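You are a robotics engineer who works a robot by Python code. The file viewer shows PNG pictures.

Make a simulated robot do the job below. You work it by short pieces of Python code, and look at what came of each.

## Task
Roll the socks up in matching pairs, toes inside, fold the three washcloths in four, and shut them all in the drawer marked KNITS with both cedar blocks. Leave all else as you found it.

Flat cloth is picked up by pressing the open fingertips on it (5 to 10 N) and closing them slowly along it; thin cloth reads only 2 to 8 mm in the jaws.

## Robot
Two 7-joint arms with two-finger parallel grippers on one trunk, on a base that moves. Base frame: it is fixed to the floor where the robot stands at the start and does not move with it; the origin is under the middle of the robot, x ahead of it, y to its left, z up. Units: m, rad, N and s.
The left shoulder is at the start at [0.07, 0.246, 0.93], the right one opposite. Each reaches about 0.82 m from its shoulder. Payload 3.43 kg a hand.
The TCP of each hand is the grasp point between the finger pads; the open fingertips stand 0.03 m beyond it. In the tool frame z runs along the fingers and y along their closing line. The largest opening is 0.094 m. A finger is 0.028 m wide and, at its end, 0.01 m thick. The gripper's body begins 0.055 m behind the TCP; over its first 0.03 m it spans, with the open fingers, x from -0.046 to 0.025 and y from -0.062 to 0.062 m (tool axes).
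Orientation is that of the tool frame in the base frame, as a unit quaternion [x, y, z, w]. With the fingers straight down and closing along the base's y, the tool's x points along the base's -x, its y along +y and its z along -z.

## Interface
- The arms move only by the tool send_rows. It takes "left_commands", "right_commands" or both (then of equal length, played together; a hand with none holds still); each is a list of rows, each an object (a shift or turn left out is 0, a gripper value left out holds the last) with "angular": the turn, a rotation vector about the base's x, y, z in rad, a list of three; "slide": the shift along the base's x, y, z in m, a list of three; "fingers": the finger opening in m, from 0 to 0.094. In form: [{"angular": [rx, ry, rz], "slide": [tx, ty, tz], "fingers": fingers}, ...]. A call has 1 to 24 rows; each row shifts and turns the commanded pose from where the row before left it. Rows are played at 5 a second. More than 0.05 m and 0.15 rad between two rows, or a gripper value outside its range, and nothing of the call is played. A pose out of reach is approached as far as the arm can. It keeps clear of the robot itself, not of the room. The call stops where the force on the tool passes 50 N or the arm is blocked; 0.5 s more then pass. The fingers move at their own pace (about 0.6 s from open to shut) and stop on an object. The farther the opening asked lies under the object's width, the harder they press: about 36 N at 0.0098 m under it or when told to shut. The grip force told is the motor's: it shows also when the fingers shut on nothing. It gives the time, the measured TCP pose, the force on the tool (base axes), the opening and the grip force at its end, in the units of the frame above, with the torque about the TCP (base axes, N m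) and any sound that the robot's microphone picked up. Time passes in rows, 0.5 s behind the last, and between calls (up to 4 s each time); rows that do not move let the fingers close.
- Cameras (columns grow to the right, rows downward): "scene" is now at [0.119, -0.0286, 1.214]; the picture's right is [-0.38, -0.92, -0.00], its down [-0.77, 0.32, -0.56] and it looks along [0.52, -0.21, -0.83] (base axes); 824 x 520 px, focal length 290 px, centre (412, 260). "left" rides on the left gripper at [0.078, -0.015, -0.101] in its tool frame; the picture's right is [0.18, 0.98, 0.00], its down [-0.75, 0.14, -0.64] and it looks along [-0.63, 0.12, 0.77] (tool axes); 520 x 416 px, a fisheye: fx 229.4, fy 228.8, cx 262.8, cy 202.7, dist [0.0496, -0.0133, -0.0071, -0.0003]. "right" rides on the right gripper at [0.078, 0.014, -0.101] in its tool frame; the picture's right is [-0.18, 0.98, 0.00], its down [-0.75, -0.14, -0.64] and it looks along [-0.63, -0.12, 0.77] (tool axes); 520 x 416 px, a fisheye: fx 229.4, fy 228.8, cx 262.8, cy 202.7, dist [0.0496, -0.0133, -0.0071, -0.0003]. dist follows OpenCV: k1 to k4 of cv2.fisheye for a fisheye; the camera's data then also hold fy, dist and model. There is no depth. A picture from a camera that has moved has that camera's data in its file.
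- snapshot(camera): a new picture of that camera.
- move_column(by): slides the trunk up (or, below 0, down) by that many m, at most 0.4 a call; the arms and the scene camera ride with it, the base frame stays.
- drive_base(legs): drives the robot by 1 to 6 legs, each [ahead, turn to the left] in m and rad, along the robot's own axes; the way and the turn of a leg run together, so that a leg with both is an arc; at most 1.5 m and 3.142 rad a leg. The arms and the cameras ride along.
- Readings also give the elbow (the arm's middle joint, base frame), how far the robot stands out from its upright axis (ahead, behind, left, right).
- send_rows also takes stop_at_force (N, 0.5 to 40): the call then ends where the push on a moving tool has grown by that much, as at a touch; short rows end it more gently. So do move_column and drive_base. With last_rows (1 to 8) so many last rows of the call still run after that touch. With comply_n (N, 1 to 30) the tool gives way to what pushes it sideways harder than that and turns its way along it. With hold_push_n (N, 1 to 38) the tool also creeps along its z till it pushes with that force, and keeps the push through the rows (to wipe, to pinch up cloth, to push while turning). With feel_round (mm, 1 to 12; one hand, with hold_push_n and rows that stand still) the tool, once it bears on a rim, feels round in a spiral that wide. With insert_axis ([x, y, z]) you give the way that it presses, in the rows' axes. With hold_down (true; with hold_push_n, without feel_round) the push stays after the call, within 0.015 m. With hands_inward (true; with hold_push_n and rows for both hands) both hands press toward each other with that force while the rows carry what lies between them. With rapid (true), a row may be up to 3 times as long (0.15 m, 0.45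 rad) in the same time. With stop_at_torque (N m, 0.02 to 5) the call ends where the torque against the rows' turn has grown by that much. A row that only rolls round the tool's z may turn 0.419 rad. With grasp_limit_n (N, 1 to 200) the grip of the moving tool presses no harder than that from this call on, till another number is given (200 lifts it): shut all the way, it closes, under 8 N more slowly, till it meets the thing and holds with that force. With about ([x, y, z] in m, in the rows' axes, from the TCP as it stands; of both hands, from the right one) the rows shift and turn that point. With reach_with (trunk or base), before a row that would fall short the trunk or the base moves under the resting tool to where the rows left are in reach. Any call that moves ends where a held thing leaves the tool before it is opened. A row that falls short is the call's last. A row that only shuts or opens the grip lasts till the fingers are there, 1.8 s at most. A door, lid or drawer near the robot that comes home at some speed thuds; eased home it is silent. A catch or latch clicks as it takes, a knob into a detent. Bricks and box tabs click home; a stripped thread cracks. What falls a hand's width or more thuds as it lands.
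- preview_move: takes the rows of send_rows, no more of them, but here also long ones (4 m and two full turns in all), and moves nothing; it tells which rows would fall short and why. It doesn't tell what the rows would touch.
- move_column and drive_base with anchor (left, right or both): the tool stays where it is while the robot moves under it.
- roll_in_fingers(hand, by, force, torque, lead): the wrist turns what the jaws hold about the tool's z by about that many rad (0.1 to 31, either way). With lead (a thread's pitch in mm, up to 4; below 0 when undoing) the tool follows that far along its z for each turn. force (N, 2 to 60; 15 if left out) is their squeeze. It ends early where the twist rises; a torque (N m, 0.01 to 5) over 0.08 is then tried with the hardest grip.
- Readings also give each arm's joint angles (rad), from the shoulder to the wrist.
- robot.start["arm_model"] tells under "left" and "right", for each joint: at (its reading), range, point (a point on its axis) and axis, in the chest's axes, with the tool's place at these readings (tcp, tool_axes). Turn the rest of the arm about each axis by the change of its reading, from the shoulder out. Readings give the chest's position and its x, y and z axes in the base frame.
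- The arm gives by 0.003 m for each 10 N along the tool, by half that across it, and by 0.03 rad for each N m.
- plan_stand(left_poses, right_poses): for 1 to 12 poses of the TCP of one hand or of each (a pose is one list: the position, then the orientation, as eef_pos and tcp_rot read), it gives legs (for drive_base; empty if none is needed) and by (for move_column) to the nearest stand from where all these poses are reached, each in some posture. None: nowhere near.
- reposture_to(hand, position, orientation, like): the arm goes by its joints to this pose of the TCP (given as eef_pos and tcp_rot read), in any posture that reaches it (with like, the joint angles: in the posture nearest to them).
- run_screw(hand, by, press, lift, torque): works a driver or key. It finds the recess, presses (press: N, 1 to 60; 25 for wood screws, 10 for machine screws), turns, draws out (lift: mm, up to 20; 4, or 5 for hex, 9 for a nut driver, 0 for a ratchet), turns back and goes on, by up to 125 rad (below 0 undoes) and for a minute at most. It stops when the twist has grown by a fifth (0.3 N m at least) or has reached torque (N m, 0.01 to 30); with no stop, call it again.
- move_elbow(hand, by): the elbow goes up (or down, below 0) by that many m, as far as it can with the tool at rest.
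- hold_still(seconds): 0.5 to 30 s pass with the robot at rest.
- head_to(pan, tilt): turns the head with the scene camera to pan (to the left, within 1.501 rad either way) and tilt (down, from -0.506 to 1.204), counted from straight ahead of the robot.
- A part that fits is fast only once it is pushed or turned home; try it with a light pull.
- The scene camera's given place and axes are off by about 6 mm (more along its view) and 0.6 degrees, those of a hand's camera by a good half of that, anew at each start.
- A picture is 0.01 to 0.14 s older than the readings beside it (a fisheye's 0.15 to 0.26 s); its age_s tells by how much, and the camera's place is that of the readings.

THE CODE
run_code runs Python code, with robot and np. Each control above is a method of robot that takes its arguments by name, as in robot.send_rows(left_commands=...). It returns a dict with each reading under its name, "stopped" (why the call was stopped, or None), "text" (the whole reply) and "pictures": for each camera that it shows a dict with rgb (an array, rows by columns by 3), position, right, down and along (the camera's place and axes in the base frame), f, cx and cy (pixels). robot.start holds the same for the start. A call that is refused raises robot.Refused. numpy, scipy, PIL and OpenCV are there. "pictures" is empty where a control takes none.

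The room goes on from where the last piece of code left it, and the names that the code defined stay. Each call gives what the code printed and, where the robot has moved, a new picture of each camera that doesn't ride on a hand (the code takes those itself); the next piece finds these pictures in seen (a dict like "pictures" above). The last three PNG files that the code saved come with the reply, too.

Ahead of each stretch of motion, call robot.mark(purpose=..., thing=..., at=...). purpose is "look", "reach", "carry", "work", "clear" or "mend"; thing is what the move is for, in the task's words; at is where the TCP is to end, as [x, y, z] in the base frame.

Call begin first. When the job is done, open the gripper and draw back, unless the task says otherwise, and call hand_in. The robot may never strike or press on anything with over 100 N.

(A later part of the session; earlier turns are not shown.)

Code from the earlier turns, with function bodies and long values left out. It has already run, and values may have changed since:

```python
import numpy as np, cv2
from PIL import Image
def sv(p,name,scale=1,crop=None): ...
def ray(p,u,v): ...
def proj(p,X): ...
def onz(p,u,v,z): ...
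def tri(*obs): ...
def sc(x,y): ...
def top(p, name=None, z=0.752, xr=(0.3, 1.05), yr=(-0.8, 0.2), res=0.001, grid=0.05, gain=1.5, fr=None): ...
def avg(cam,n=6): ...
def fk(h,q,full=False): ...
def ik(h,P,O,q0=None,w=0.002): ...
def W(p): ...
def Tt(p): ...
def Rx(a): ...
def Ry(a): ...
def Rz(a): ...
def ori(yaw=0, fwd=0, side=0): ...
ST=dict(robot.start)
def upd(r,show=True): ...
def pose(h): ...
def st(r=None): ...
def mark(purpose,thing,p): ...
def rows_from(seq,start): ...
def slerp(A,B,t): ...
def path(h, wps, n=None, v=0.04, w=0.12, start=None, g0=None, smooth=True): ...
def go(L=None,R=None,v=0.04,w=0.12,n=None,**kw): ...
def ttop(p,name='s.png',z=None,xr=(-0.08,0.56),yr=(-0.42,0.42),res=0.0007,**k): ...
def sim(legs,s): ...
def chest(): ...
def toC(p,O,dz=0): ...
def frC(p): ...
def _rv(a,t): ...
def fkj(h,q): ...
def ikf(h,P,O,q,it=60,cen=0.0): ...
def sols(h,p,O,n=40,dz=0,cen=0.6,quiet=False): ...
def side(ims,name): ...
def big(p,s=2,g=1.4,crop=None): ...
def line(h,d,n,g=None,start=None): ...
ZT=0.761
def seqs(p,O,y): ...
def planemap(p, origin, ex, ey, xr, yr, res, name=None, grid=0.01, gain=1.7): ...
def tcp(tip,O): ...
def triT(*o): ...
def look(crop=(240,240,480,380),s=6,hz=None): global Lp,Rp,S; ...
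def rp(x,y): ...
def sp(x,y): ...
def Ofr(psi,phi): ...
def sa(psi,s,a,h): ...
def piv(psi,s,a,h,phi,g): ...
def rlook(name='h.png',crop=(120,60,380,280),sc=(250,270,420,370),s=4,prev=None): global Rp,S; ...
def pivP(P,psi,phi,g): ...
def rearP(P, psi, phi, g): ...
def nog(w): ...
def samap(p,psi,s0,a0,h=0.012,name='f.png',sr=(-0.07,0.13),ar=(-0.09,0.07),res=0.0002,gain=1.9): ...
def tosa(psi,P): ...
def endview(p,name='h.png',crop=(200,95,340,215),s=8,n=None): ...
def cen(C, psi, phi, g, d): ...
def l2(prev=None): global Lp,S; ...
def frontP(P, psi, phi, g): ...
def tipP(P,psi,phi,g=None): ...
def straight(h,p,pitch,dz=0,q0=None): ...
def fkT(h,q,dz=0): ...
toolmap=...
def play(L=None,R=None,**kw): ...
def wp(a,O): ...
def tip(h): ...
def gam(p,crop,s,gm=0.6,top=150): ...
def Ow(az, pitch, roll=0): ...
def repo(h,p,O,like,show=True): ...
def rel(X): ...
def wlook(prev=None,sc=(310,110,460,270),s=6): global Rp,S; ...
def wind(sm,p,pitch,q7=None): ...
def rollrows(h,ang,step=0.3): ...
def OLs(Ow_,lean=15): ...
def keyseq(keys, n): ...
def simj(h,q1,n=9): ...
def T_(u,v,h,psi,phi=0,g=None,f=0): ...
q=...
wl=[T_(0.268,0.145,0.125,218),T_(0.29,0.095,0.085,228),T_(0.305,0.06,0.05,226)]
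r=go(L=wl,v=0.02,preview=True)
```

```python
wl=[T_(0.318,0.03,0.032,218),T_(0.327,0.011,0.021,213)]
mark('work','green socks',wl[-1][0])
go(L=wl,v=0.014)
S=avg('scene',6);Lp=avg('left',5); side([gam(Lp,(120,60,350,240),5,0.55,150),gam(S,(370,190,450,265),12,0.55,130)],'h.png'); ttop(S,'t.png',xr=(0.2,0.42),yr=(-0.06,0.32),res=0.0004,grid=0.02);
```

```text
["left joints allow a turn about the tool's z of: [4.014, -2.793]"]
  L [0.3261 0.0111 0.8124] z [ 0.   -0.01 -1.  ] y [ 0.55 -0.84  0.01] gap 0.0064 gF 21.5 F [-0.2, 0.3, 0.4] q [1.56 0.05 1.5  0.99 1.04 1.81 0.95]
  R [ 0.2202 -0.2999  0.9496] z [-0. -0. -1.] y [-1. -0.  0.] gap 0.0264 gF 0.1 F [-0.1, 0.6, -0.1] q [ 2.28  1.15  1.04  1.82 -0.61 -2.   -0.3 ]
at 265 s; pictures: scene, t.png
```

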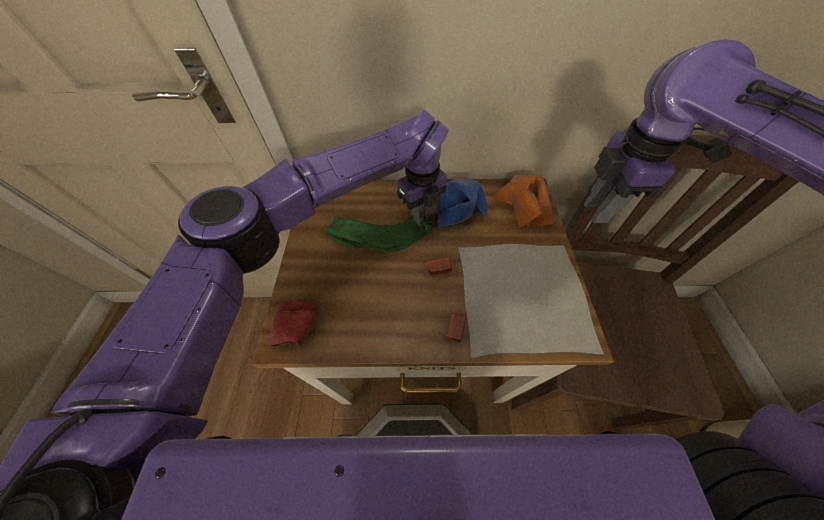

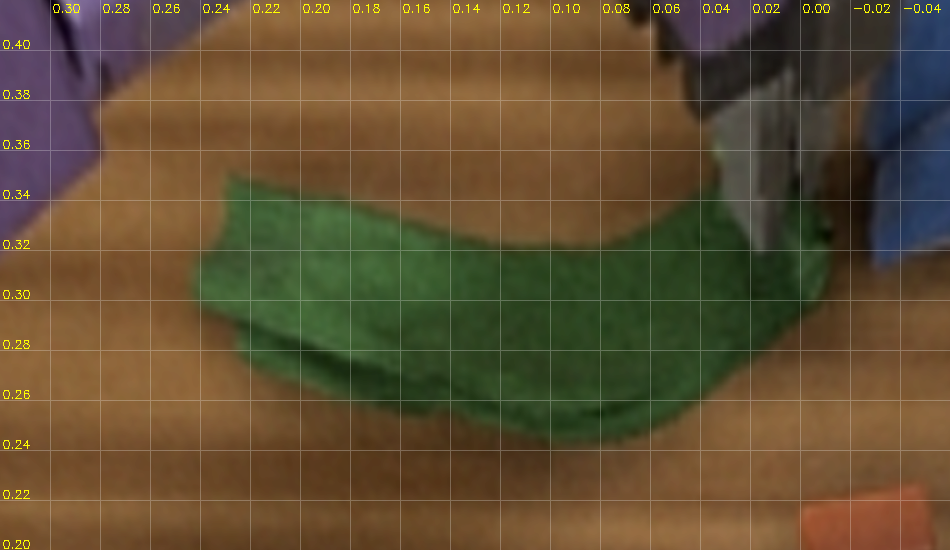

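View /workdir/runs/start0/h.png

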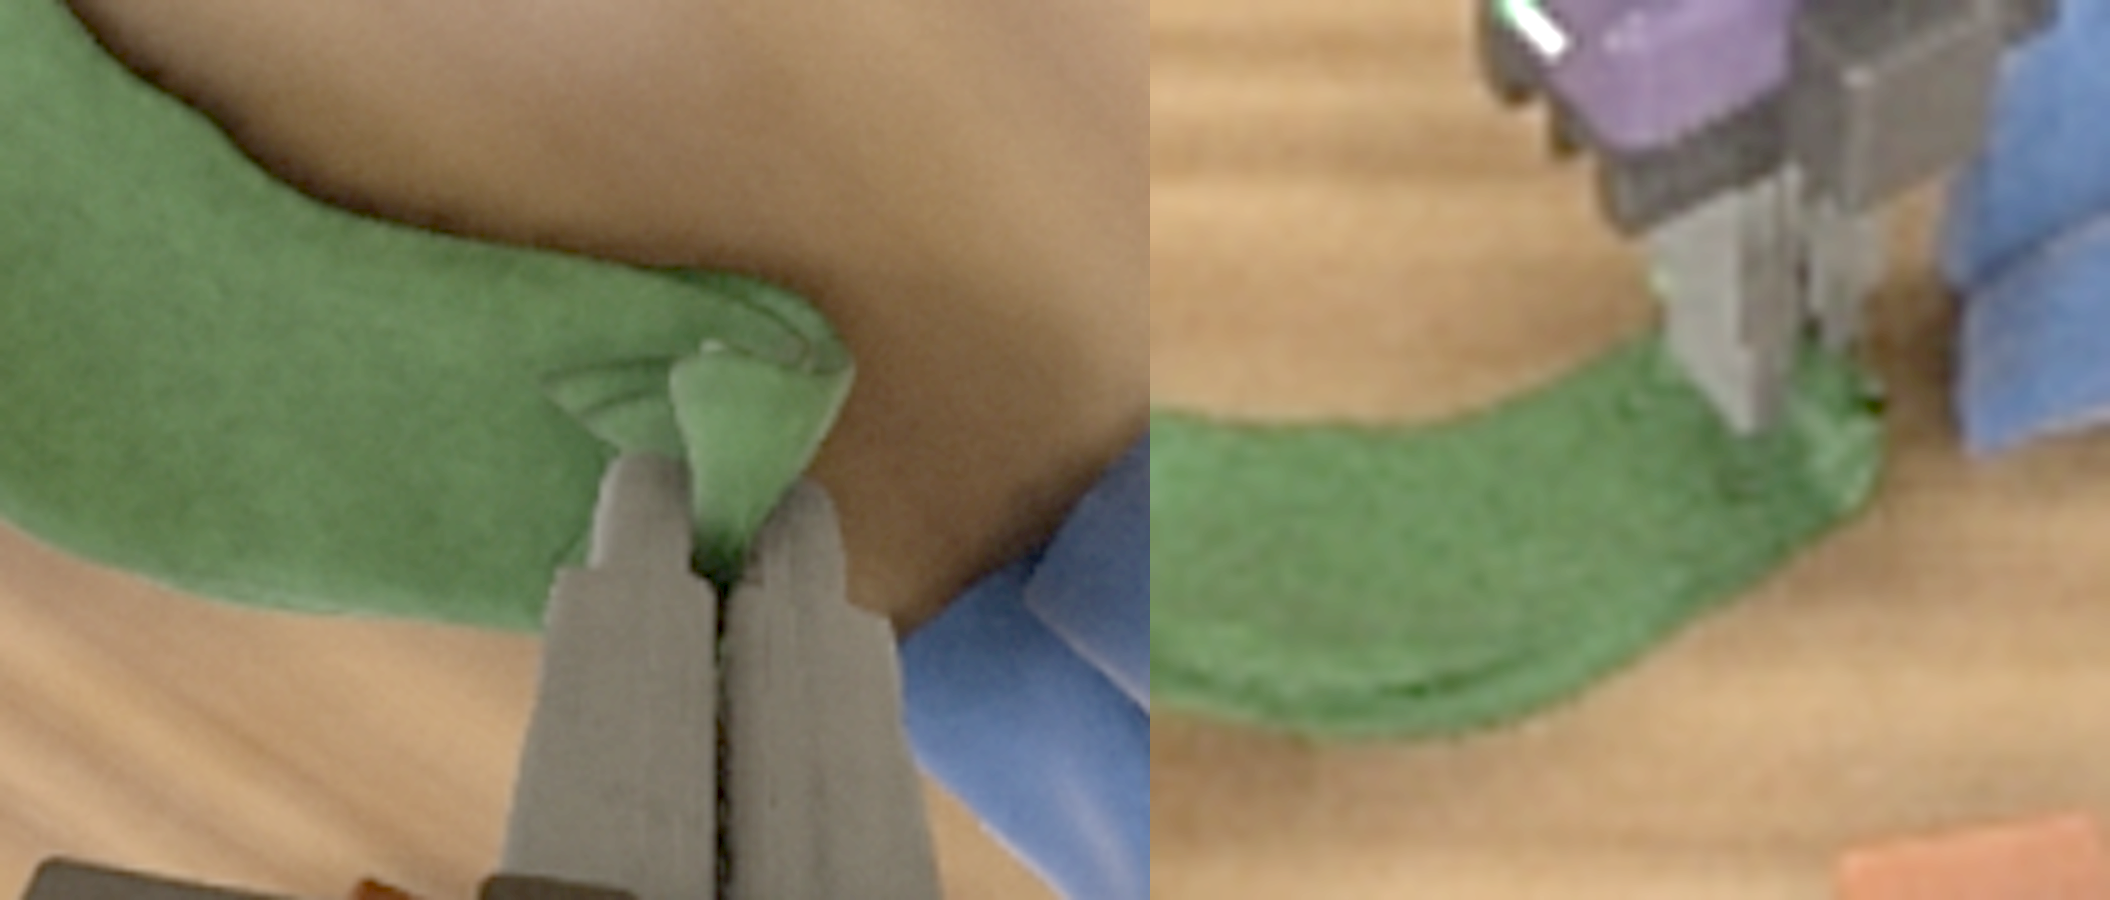

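```python
psi=212
s0,a0,h0=tosa(psi,tip('left')); print(s0,a0,h0)
wl=[tipP(sa(psi,s0+ds,a0,h),psi,ph) for ds,h,ph in [(0.008,0.022,16),(0.018,0.023,34),(0.027,0.022,48),(0.034,0.020,55)]]
r=go(L=wl,v=0.01,w=0.11,preview=True)
if 'every row' in r['text']:
    mark('work','green socks',wl[-1][0])
    go(L=wl,v=0.01,w=0.11)
    def gl(prev=None,sc=(350,190,450,275),name='g.png'):
        global S,Lp
        S=avg('scene',6);Lp=avg('left',5); a=gam(Lp,(170,70,350,230),5,0.55,150); side(([prev] if prev is not None else [])+[a,gam(S,sc,9,0.55,130)],name); return a
    e0=gl()
```

```text
-0.1636368246575592 -0.2823056279608194 0.021400959330387437
every row is in reach
["left joints allow a turn about the tool's z of: [6.283, -2.094]"]
  L [0.2957 0.0605 0.7994] z [ 0.44 -0.69 -0.58] y [ 0.3  -0.5   0.81] gap 0.0061 gF 21.1 F [-1.3, 0.4, -0.1] q [0.98 0.76 1.92 1.85 0.95 0.76 1.37]
  R [ 0.2201 -0.2997  0.9497] z [-0. -0. -1.] y [-1. -0.  0.] gap 0.0264 gF 0.1 F [-0.5, 0.9, 0.3] q [ 2.28  1.15  1.04  1.82 -0.61 -2.   -0.3 ]
at 269 s; pictures: scene, g.png
```

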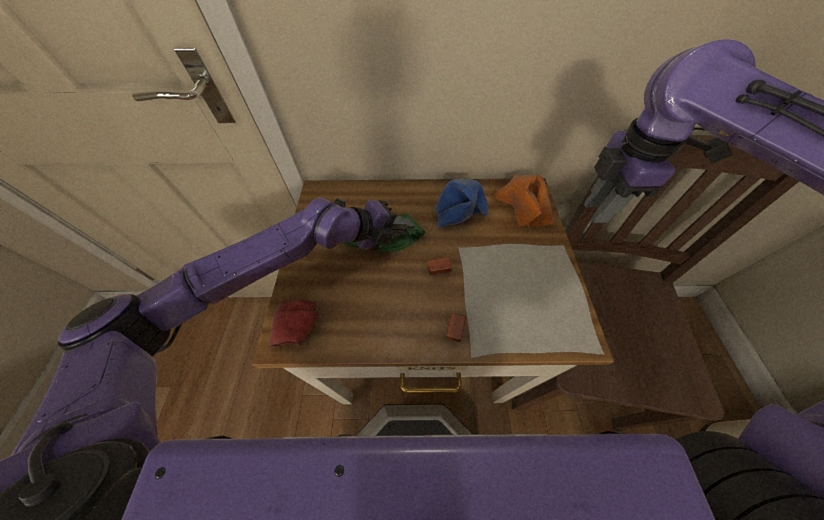

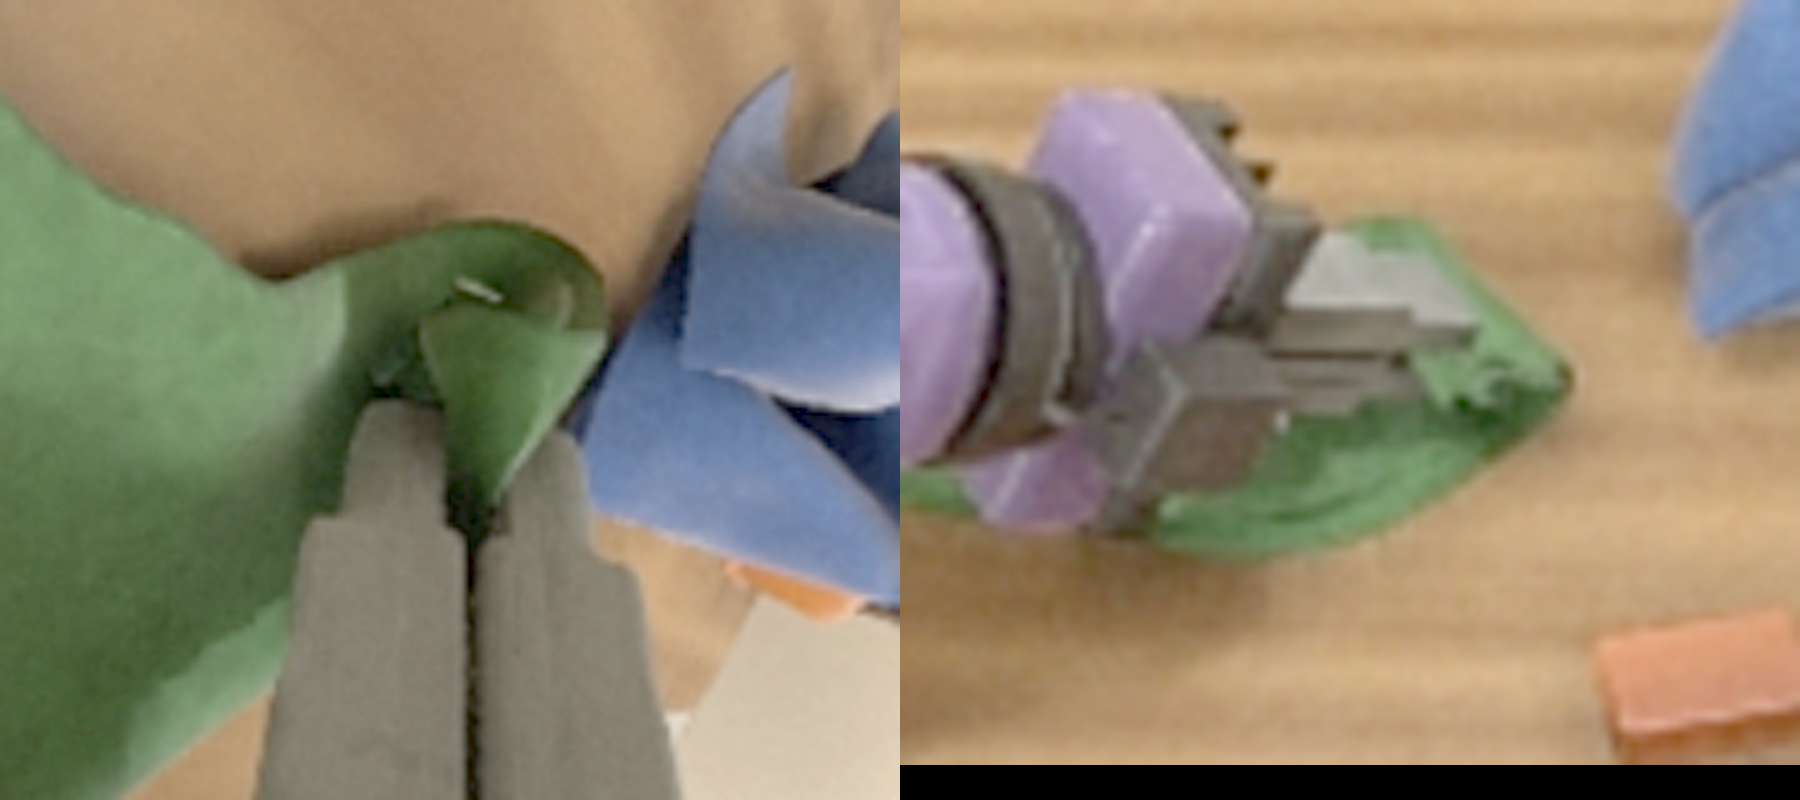

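```python
p,O=pose('left');Pr=p+0.03*O[:,2]+0.0031*O[:,1];s0,a0,h0=tosa(psi,Pr);print(s0,a0,h0)
seq=[rearP(sa(psi,s0+ds,a0,h),psi,ph,g) for ds,h,ph,g in [(0.0,0.031,52,0.012),(0.002,0.034,47,0.017),(0.005,0.033,40,0.022)]]
play(L=seq)
e0=gl(e0)
```

```text
-0.13157008142167234 -0.28303917255546285 0.023488513169073855
["left joints allow a turn about the tool's z of: [4.538, -2.094]"]
  L [0.2919 0.0659 0.8086] z [ 0.34 -0.55 -0.76] y [ 0.4  -0.64  0.65] gap 0.0223 gF 0.0 F [-1.1, 0.6, 0.6] q [1.16 0.71 1.83 1.81 0.96 1.08 1.32]
  R [ 0.2201 -0.2998  0.9496] z [-0. -0. -1.] y [-1. -0.  0.] gap 0.0264 gF 0.1 F [-0.5, 0.7, 0.1] q [ 2.28  1.15  1.04  1.82 -0.61 -2.   -0.3 ]
at 274 s; pictures: scene
```

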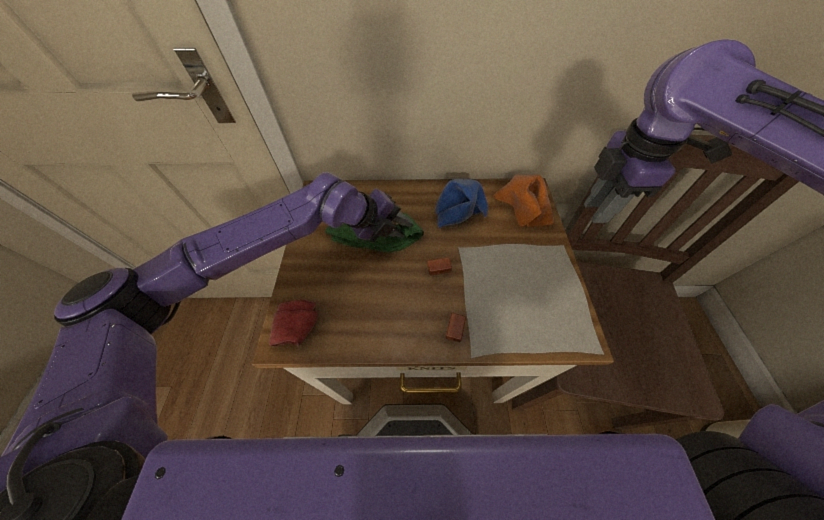

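View /workdir/runs/start0/g.png

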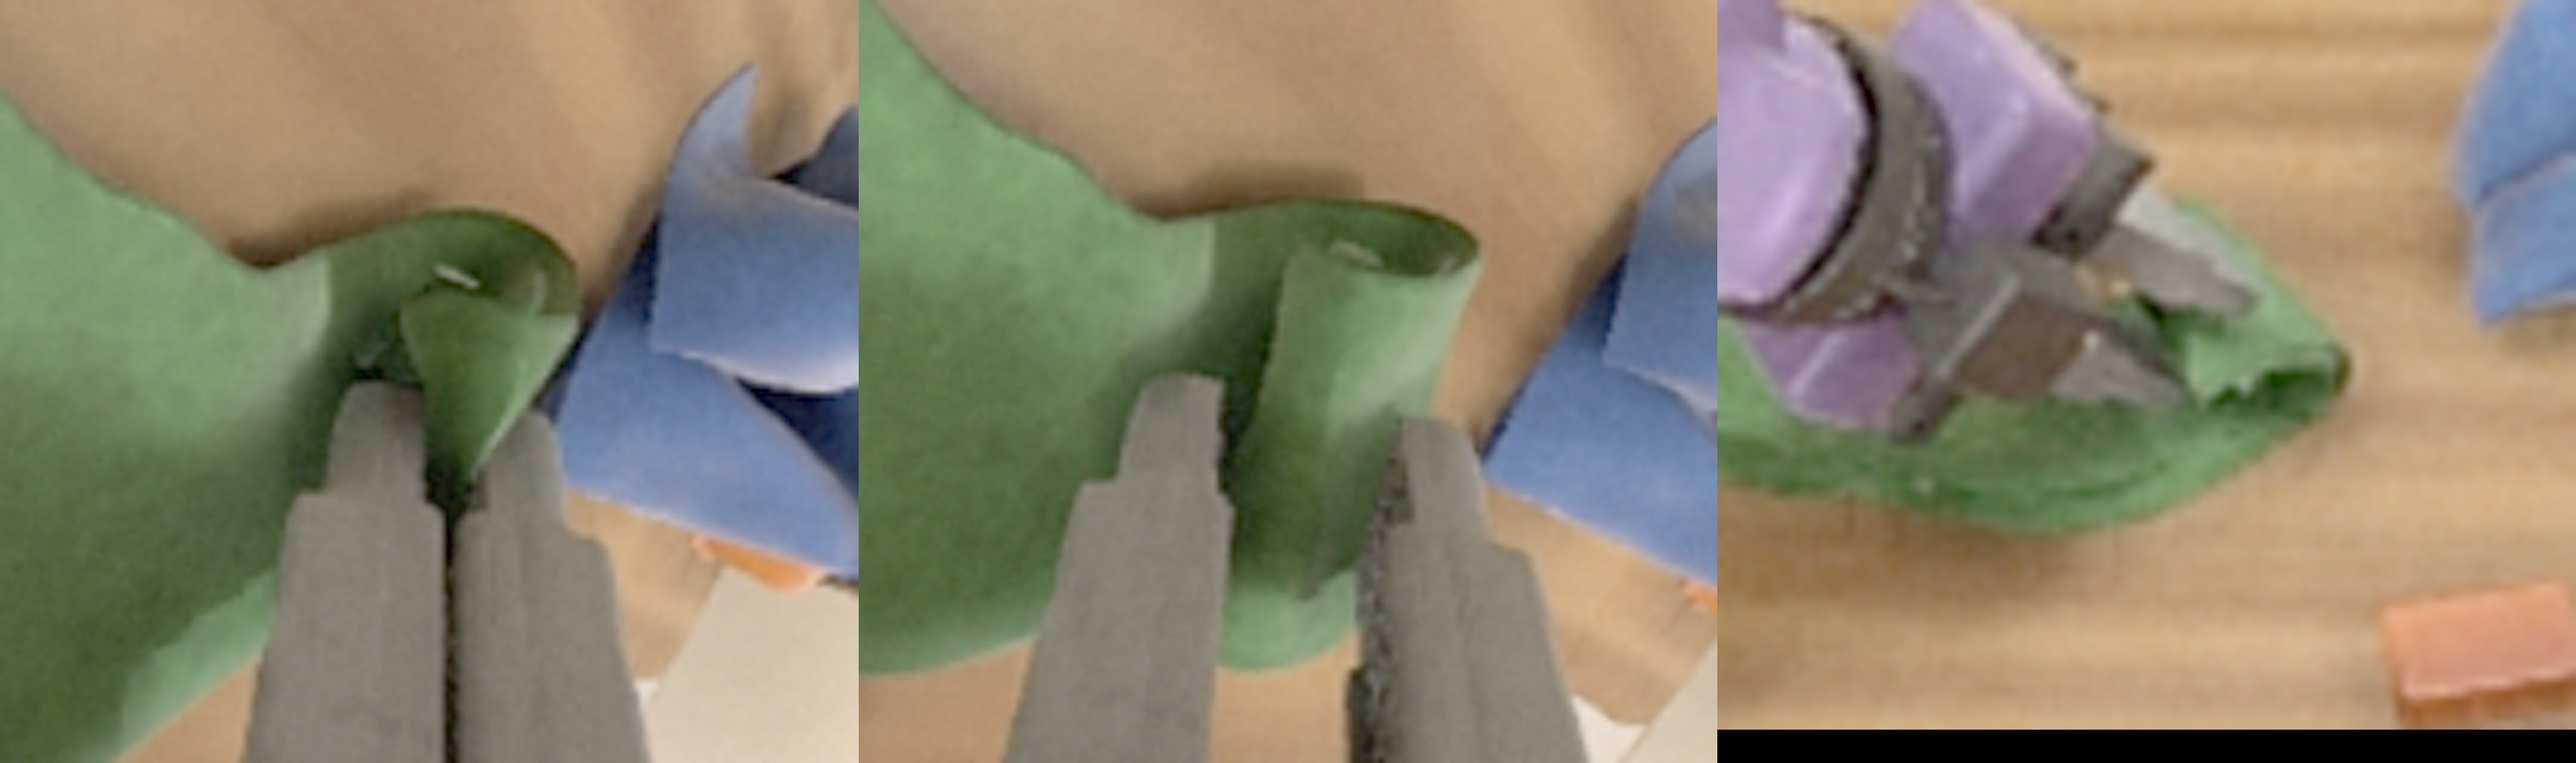

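```python
NP=[0]
def out(ims):
    NP[0]+=1; side(ims,'p%03d.png'%NP[0])
S=avg('scene',24);Lp=avg('left',12)
out([gam(Lp,(240,100,320,215),8,0.55,120),gam(S,(392,212,432,252),22,0.55,110)])
```

```text
at 274 s; pictures: p001.png
```

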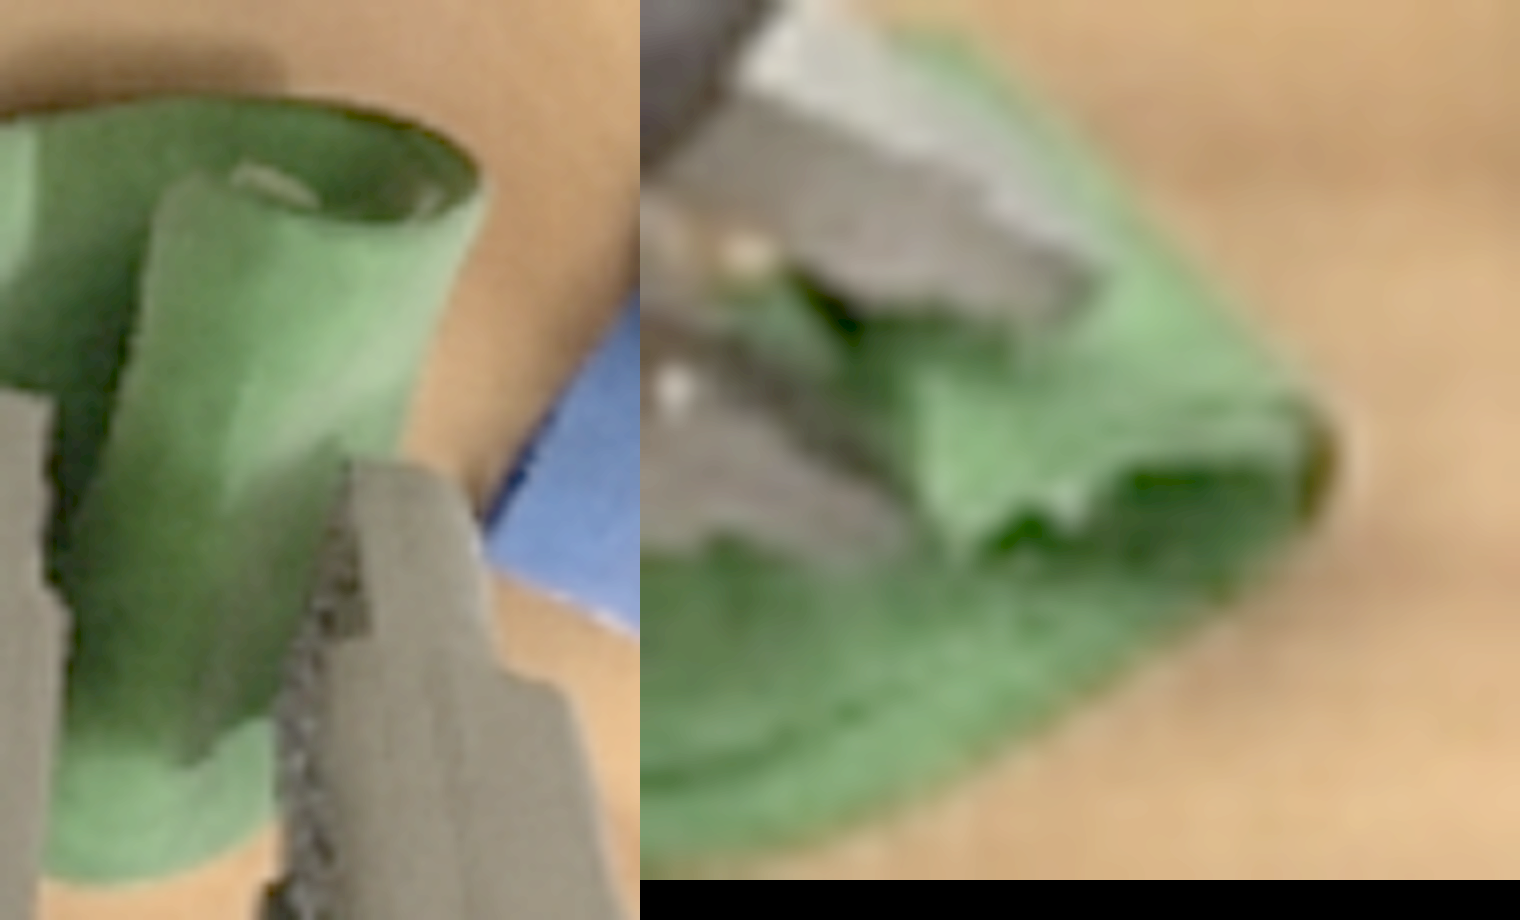

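```python
seq=[rearP(sa(psi,s0+ds,a0,h),psi,ph,g) for ds,h,ph,g in [(0.008,0.030,33,0.027),(0.012,0.027,26,0.033),(0.016,0.025,19,0.04),(0.019,0.024,12,0.046),(0.018,0.034,5,0.046),(0.012,0.044,-2,0.046)]]
mark('work','green socks',seq[-1][0])
play(L=seq)
S=avg('scene',16);Lp=avg('left',8)
out([gam(Lp,(200,70,380,230),5,0.55,140),gam(S,(375,200,440,260),13,0.55,120)])
out([toolmap(Lp,'left',0.775,(-0.12,0.08),(-0.07,0.06),0.0002)])
```

```text
["left joints allow a turn about the tool's z of: [4.014, -2.793]"]
  L [0.292  0.0679 0.8357] z [-0.02  0.03 -1.  ] y [ 0.53 -0.85 -0.04] gap 0.0461 gF 0.1 F [-0.6, 0.5, 0.0] q [1.62 0.29 1.49 1.33 1.03 1.89 0.99]
  R [ 0.2201 -0.2995  0.9498] z [-0. -0. -1.] y [-1. -0.  0.] gap 0.0264 gF 0.0 F [-0.4, 0.6, 0.6] q [ 2.28  1.15  1.04  1.82 -0.61 -2.   -0.3 ]
at 276 s; pictures: scene, p002.png, p003.png
```

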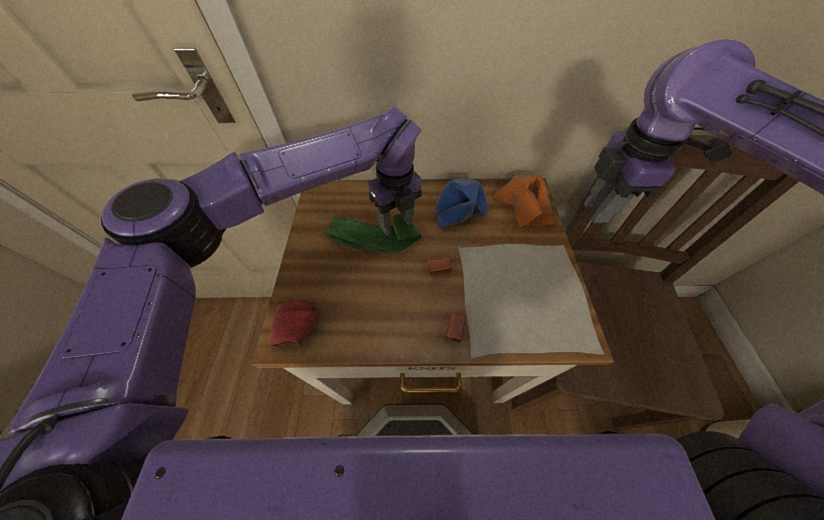

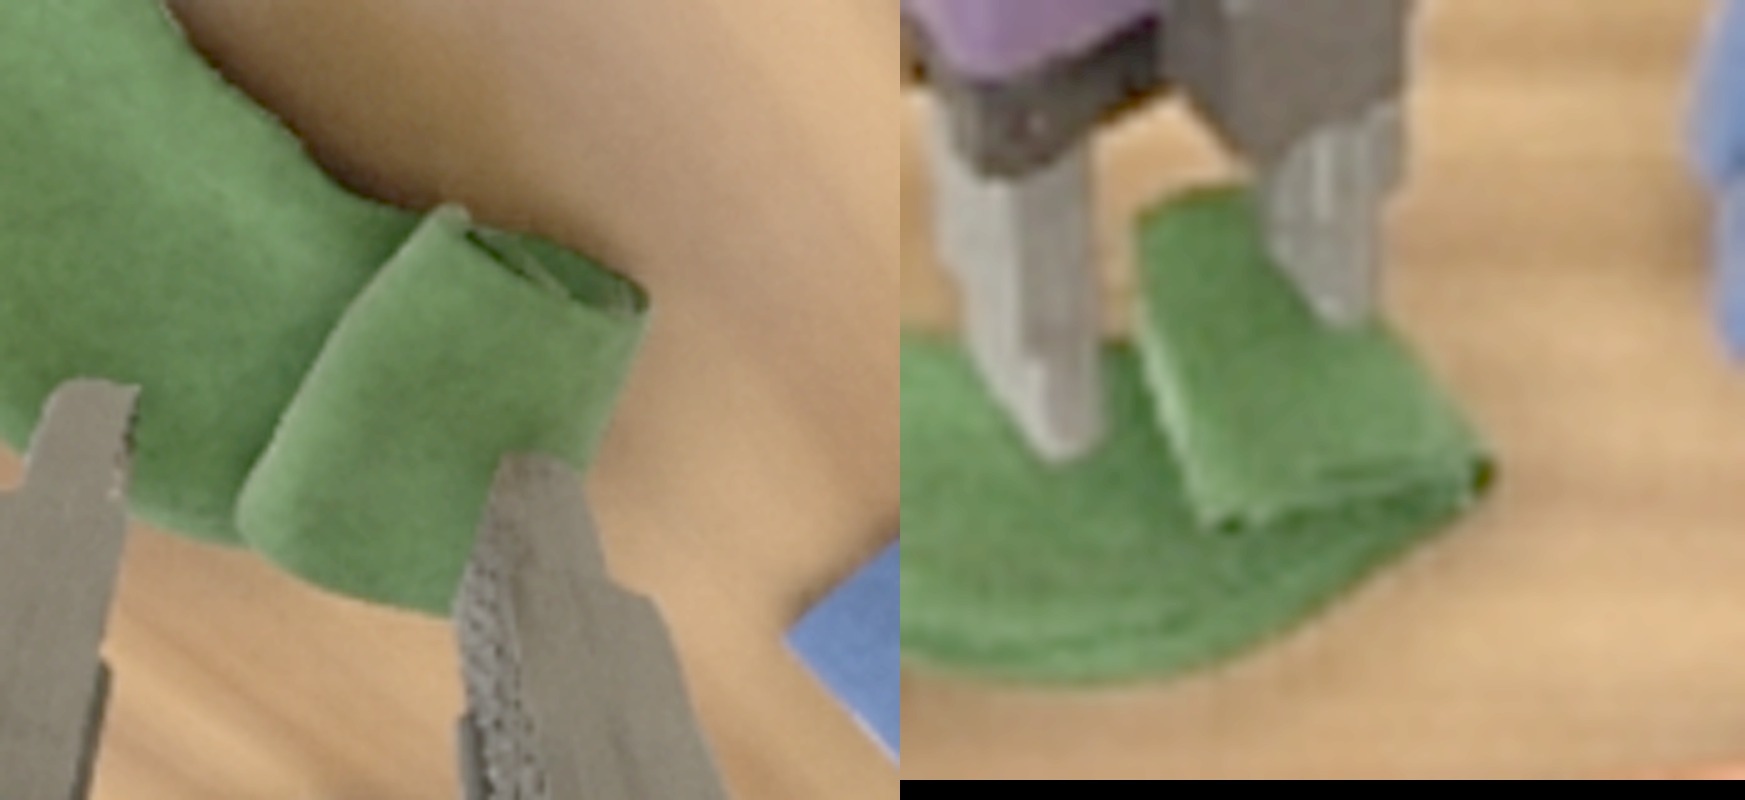

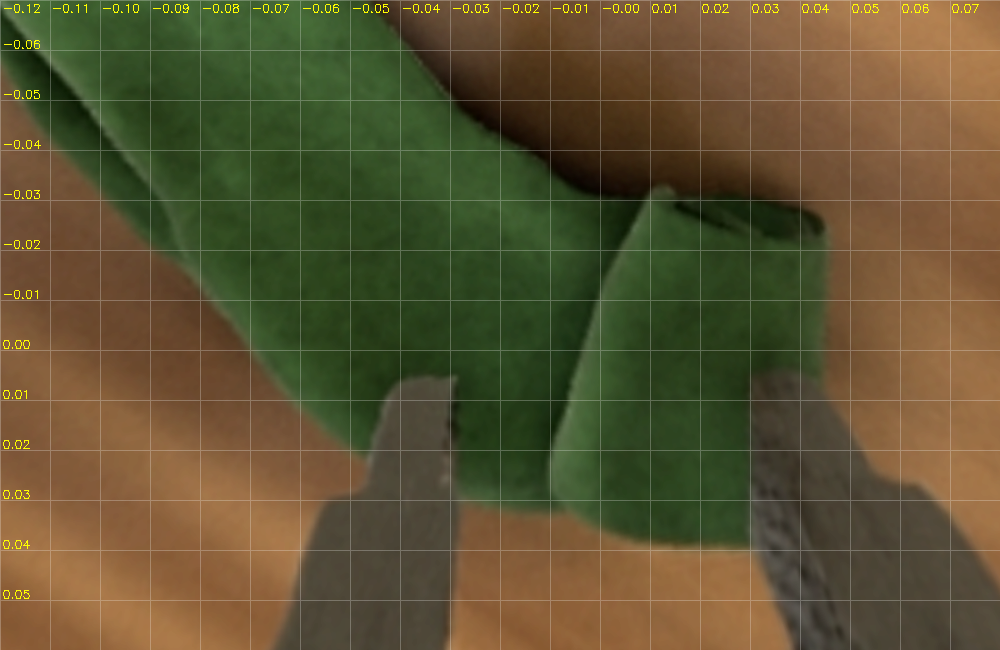

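```python
def tm(y,x,h='left'):
    p,O=pose(h);t=p+0.03*O[:,2];ey=O[:,1]*[1,1,0];ey/=np.linalg.norm(ey);ex=np.cross(ey,[0,0,1]); P=t+ey*y+ex*x; P[2]=ZT; return P
Fp=tm(0.019,0.004); Fend=tm(-0.021,-0.009); print(Fp,Fend)
psi=209
H=lambda P,h: np.array([P[0],P[1],ZT+h])
w_=[frontP(H(Fp,0.045)+[-0.002,0.003,0],psi,-9,0.044),frontP(H(Fp,0.03),psi,-12,0.044),frontP(H(Fp,0.014),psi,-13,0.044)]
seq=[frontP(H(Fp,0.0135),psi,ph,g) for ph,g in [(-15.5,0.037),(-18,0.03),(-22,0.023),(-25,0.016),(-25,0.01),(-25,0.004)]]
r=play(L=w_+seq,preview=True)
if 'every row' in r['text']:
    mark('reach','green socks',w_[-1][0])
    go(L=w_,v=0.014)
    Lp=avg('left',3);e0=gam(Lp,(190,80,350,230),5,0.55,140)
    mark('work','green socks',seq[-1][0])
    play(L=seq)
    S=avg('scene',10);Lp=avg('left',5)
    out([e0,gam(Lp,(190,80,350,230),5,0.55,140),gam(S,(380,200,435,260),12,0.55,120)])
```

```text
[0.29808677 0.05062765 0.761     ] [0.2879469  0.09144655 0.761     ]
every row is in reach
["left joints allow a turn about the tool's z of: [3.665, -2.443]"]
  L [0.3118 0.0259 0.8004] z [-0.11  0.2  -0.97] y [ 0.47 -0.85 -0.23] gap 0.0432 gF 0.1 F [-1.4, 0.2, 2.4] q [ 1.6  -0.09  1.33  0.81  1.05  2.02  0.72]
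  R [ 0.2202 -0.2997  0.9497] z [-0. -0. -1.] y [-1. -0.  0.] gap 0.0264 gF 0.1 F [-0.4, 0.8, 0.2] q [ 2.28  1.15  1.04  1.82 -0.61 -2.   -0.3 ]
["left joints allow a turn about the tool's z of: [3.491, -2.618]"]
  L [0.3052 0.0374 0.8007] z [-0.2   0.37 -0.91] y [ 0.44 -0.79 -0.42] gap 0.0078 gF 13.3 F [-1.2, -1.5, 1.5] q [ 1.6  -0.27  1.14  0.53  1.03  2.26  0.45]
  R [ 0.2201 -0.2999  0.9496] z [-0. -0. -1.] y [-1. -0.  0.] gap 0.0264 gF 0.0 F [-0.1, 0.8, 0.6] q [ 2.28  1.15  1.04  1.82 -0.61 -2.   -0.3 ]
at 280 s; pictures: scene
```

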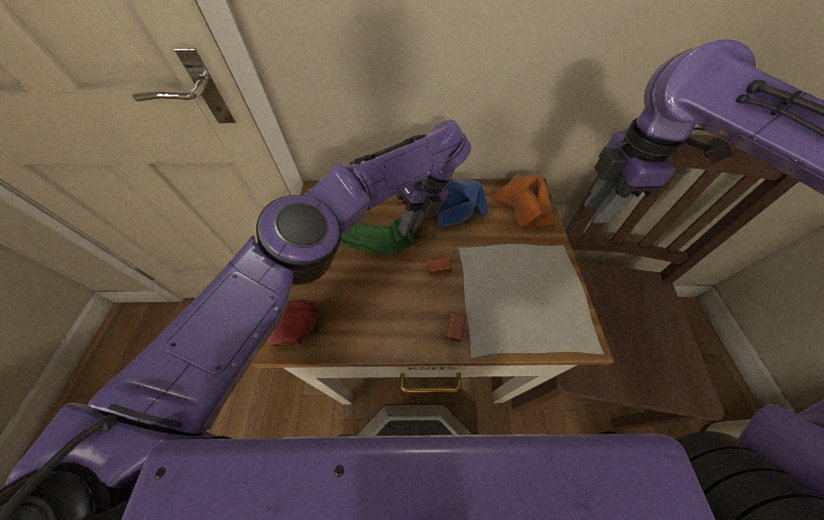

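View /workdir/runs/start0/p004.png

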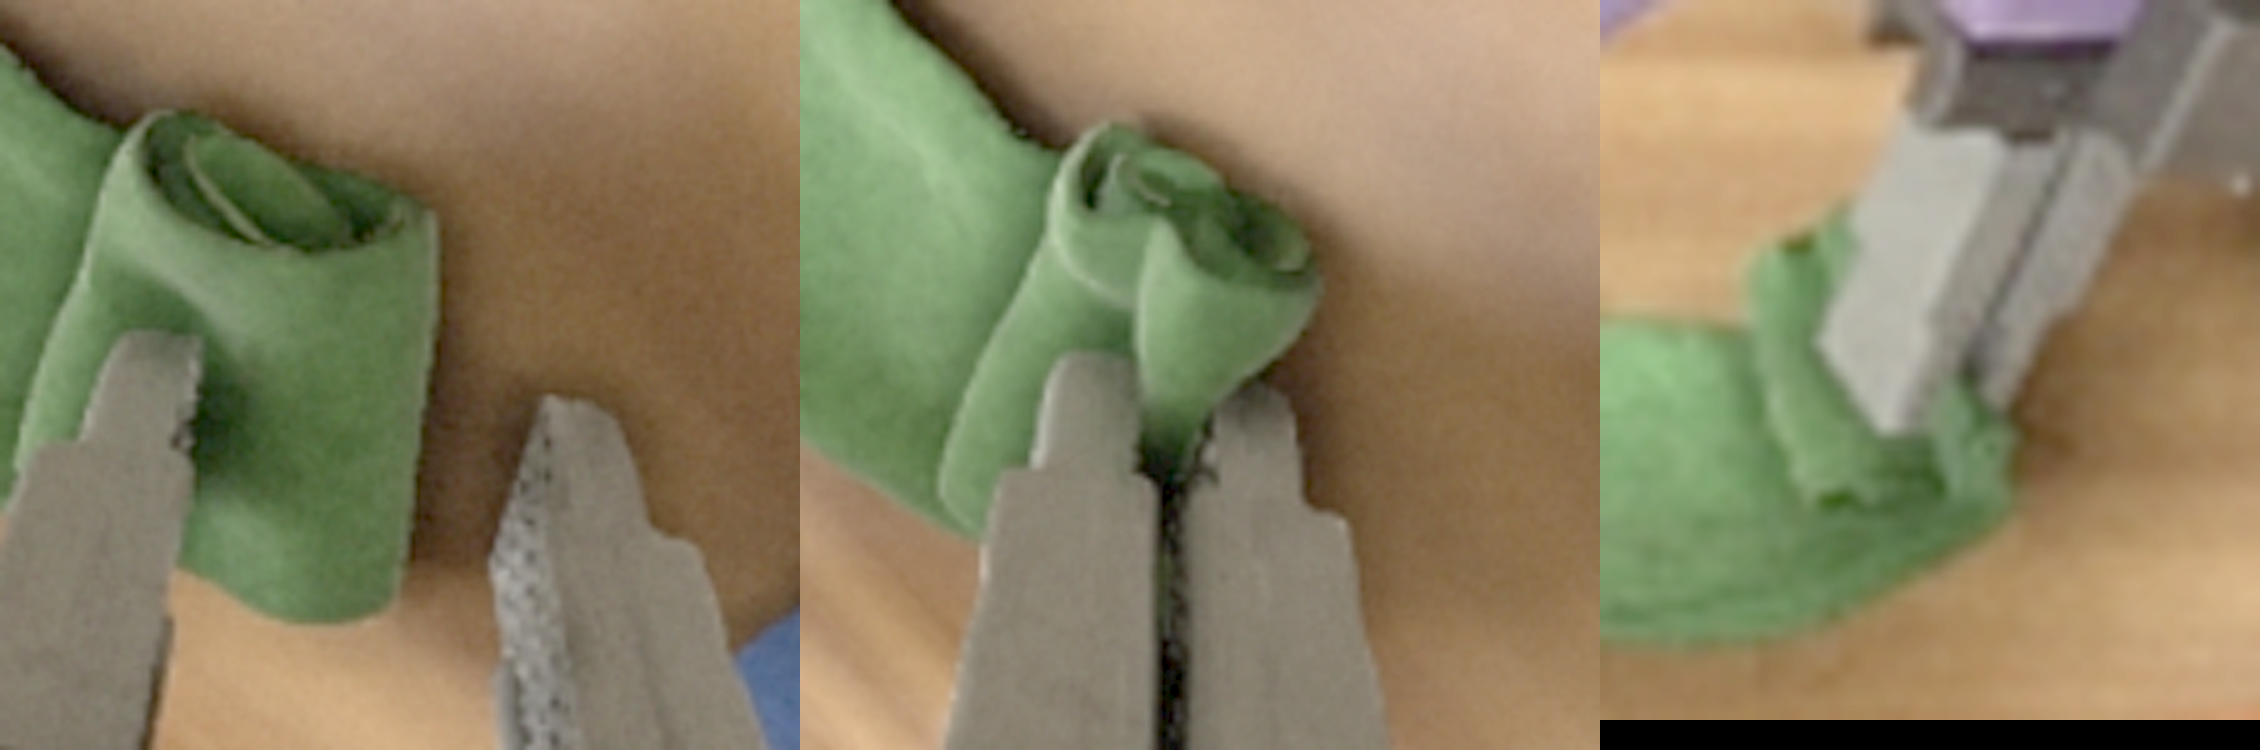

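```python
def out(ims):
    NP[0]+=1; h=max(i.shape[0] for i in ims); im=np.hstack([np.pad(i,((0,h-i.shape[0]),(0,0),(0,0))) for i in ims])
    if im.shape[1]>1900: f=1900/im.shape[1]; im=cv2.resize(im,None,fx=f,fy=f,interpolation=cv2.INTER_AREA)
    Image.fromarray(im).save('p%03d.png'%NP[0])
w_=[tipP([u,v,ZT+h],ps_,ph) for u,v,h,ps_,ph in [(0.299,0.052,0.022,207,-10),(0.297,0.064,0.033,199,14),(0.292,0.080,0.033,188,37),(0.288,0.091,0.026,180,55)]]
r=go(L=w_,v=0.011,w=0.12,preview=True)
if 'every row' in r['text']:
    mark('work','green socks',w_[-1][0])
    go(L=w_,v=0.011,w=0.12)
    S=avg('scene',10);Lp=avg('left',5)
    out([gam(Lp,(170,70,350,230),5,0.55,140),gam(S,(350,195,430,265),12,0.55,120)])
```

```text
every row is in reach
["left joints allow a turn about the tool's z of: [2.967, -2.967]"]
  L [0.2883 0.116  0.8047] z [ 0.   -0.82 -0.57] y [ 0.   -0.57  0.82] gap 0.007 gF 10.7 F [-0.8, 0.5, -0.7] q [1.01 0.78 2.01 1.56 1.68 1.2  0.12]
  R [ 0.2201 -0.2998  0.9496] z [-0. -0. -1.] y [-1. -0.  0.] gap 0.0264 gF 0.1 F [-0.5, 0.7, -0.2] q [ 2.28  1.15  1.04  1.82 -0.61 -2.   -0.3 ]
at 283 s; pictures: scene, p005.png
```

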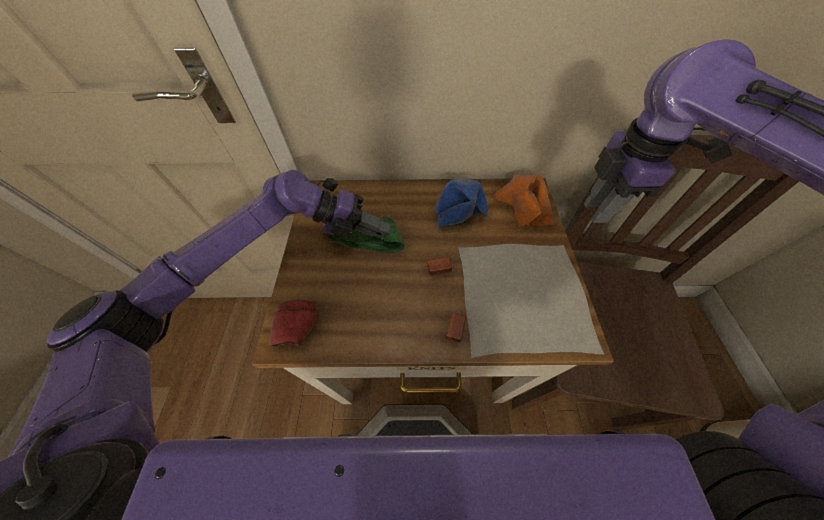

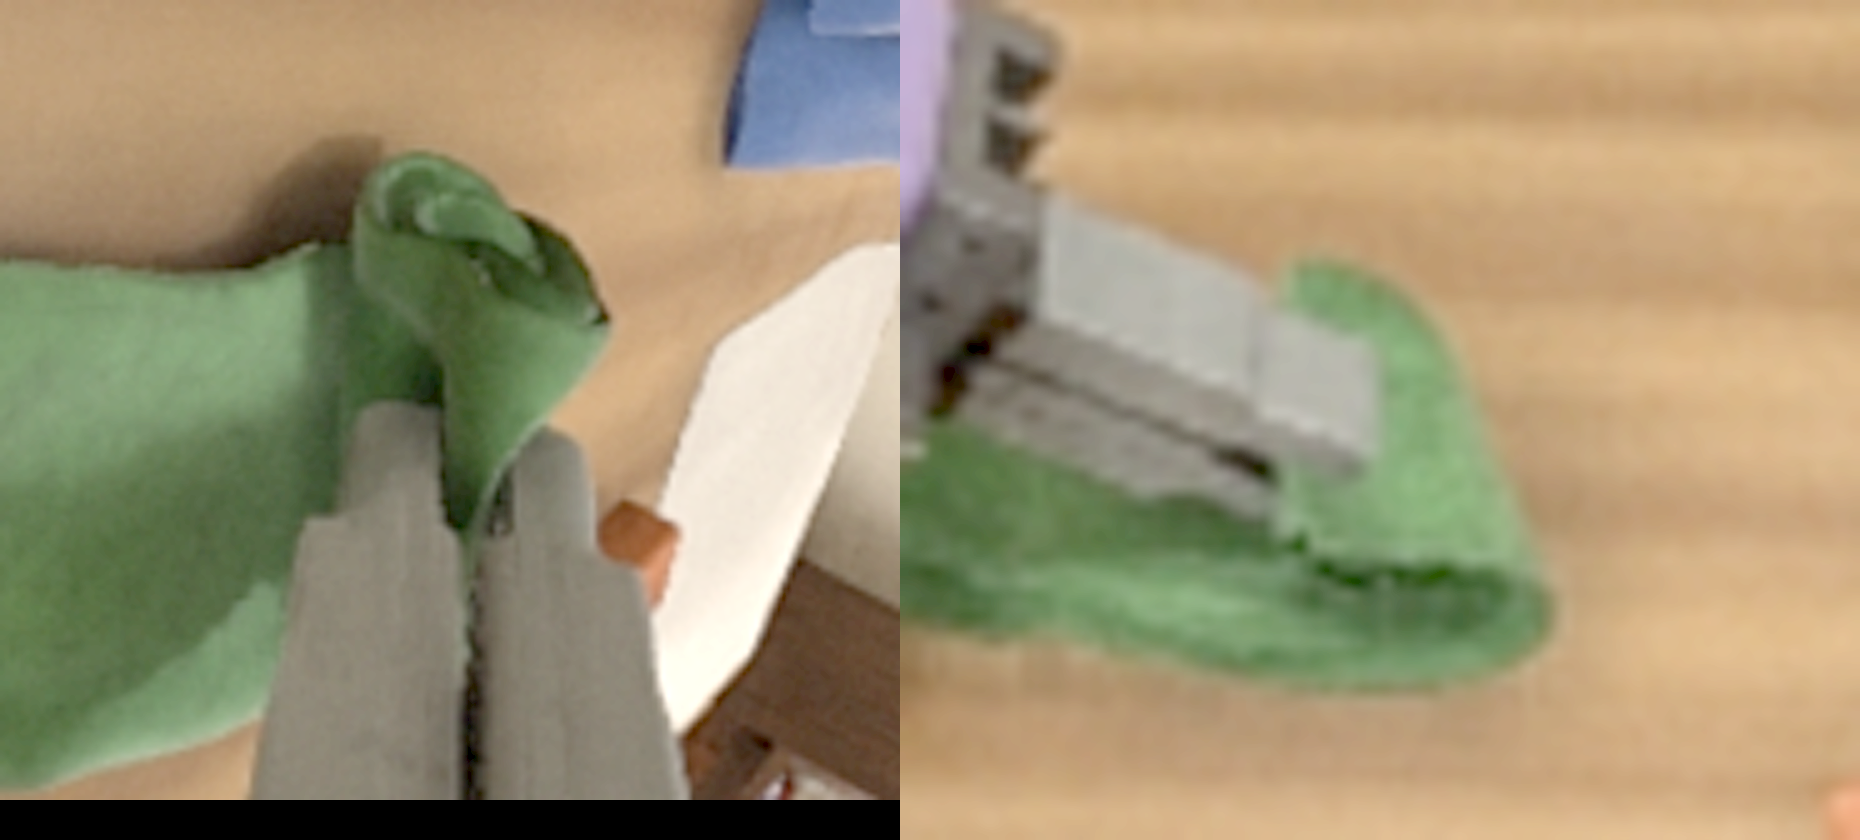

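```python
psi=180
p,O=pose('left');Pr=p+0.03*O[:,2]+0.0035*O[:,1];s0,a0,h0=tosa(psi,Pr);print(s0,a0,h0)
seq=[rearP(sa(psi,s0+ds,a0,h),psi,ph,g) for ds,h,ph,g in [(0.0,0.034,52,0.013),(0.002,0.036,47,0.019),(0.005,0.036,40,0.025),(0.008,0.034,33,0.031),(0.012,0.031,26,0.038),(0.016,0.029,19,0.045),(0.019,0.028,12,0.048),(0.018,0.038,5,0.048),(0.012,0.048,-2,0.048)]]
mark('work','green socks',seq[-1][0])
play(L=seq)
S=avg('scene',16);Lp=avg('left',8)
out([gam(Lp,(200,70,380,230),5,0.55,140),gam(S,(320,200,420,265),10,0.55,120)])
out([toolmap(Lp,'left',0.775,(-0.15,0.08),(-0.09,0.06),0.0002)])
```

```text
0.08937935249577267 -0.2884160088024956 0.029450696008085808
["left joints allow a turn about the tool's z of: [3.491, -3.316]"]
  L [0.2883 0.1246 0.8387] z [-0.01  0.03 -1.  ] y [ 0.   -1.   -0.03] gap 0.0481 gF 0.1 F [-0.7, 0.1, 0.4] q [1.66 0.47 1.46 1.48 1.04 1.86 0.42]
  R [ 0.2202 -0.2994  0.9497] z [-0. -0. -1.] y [-1. -0.  0.] gap 0.0264 gF 0.0 F [-0.3, 0.0, 0.6] q [ 2.28  1.15  1.04  1.82 -0.61 -2.   -0.3 ]
at 286 s; pictures: scene, p006.png, p007.png
```

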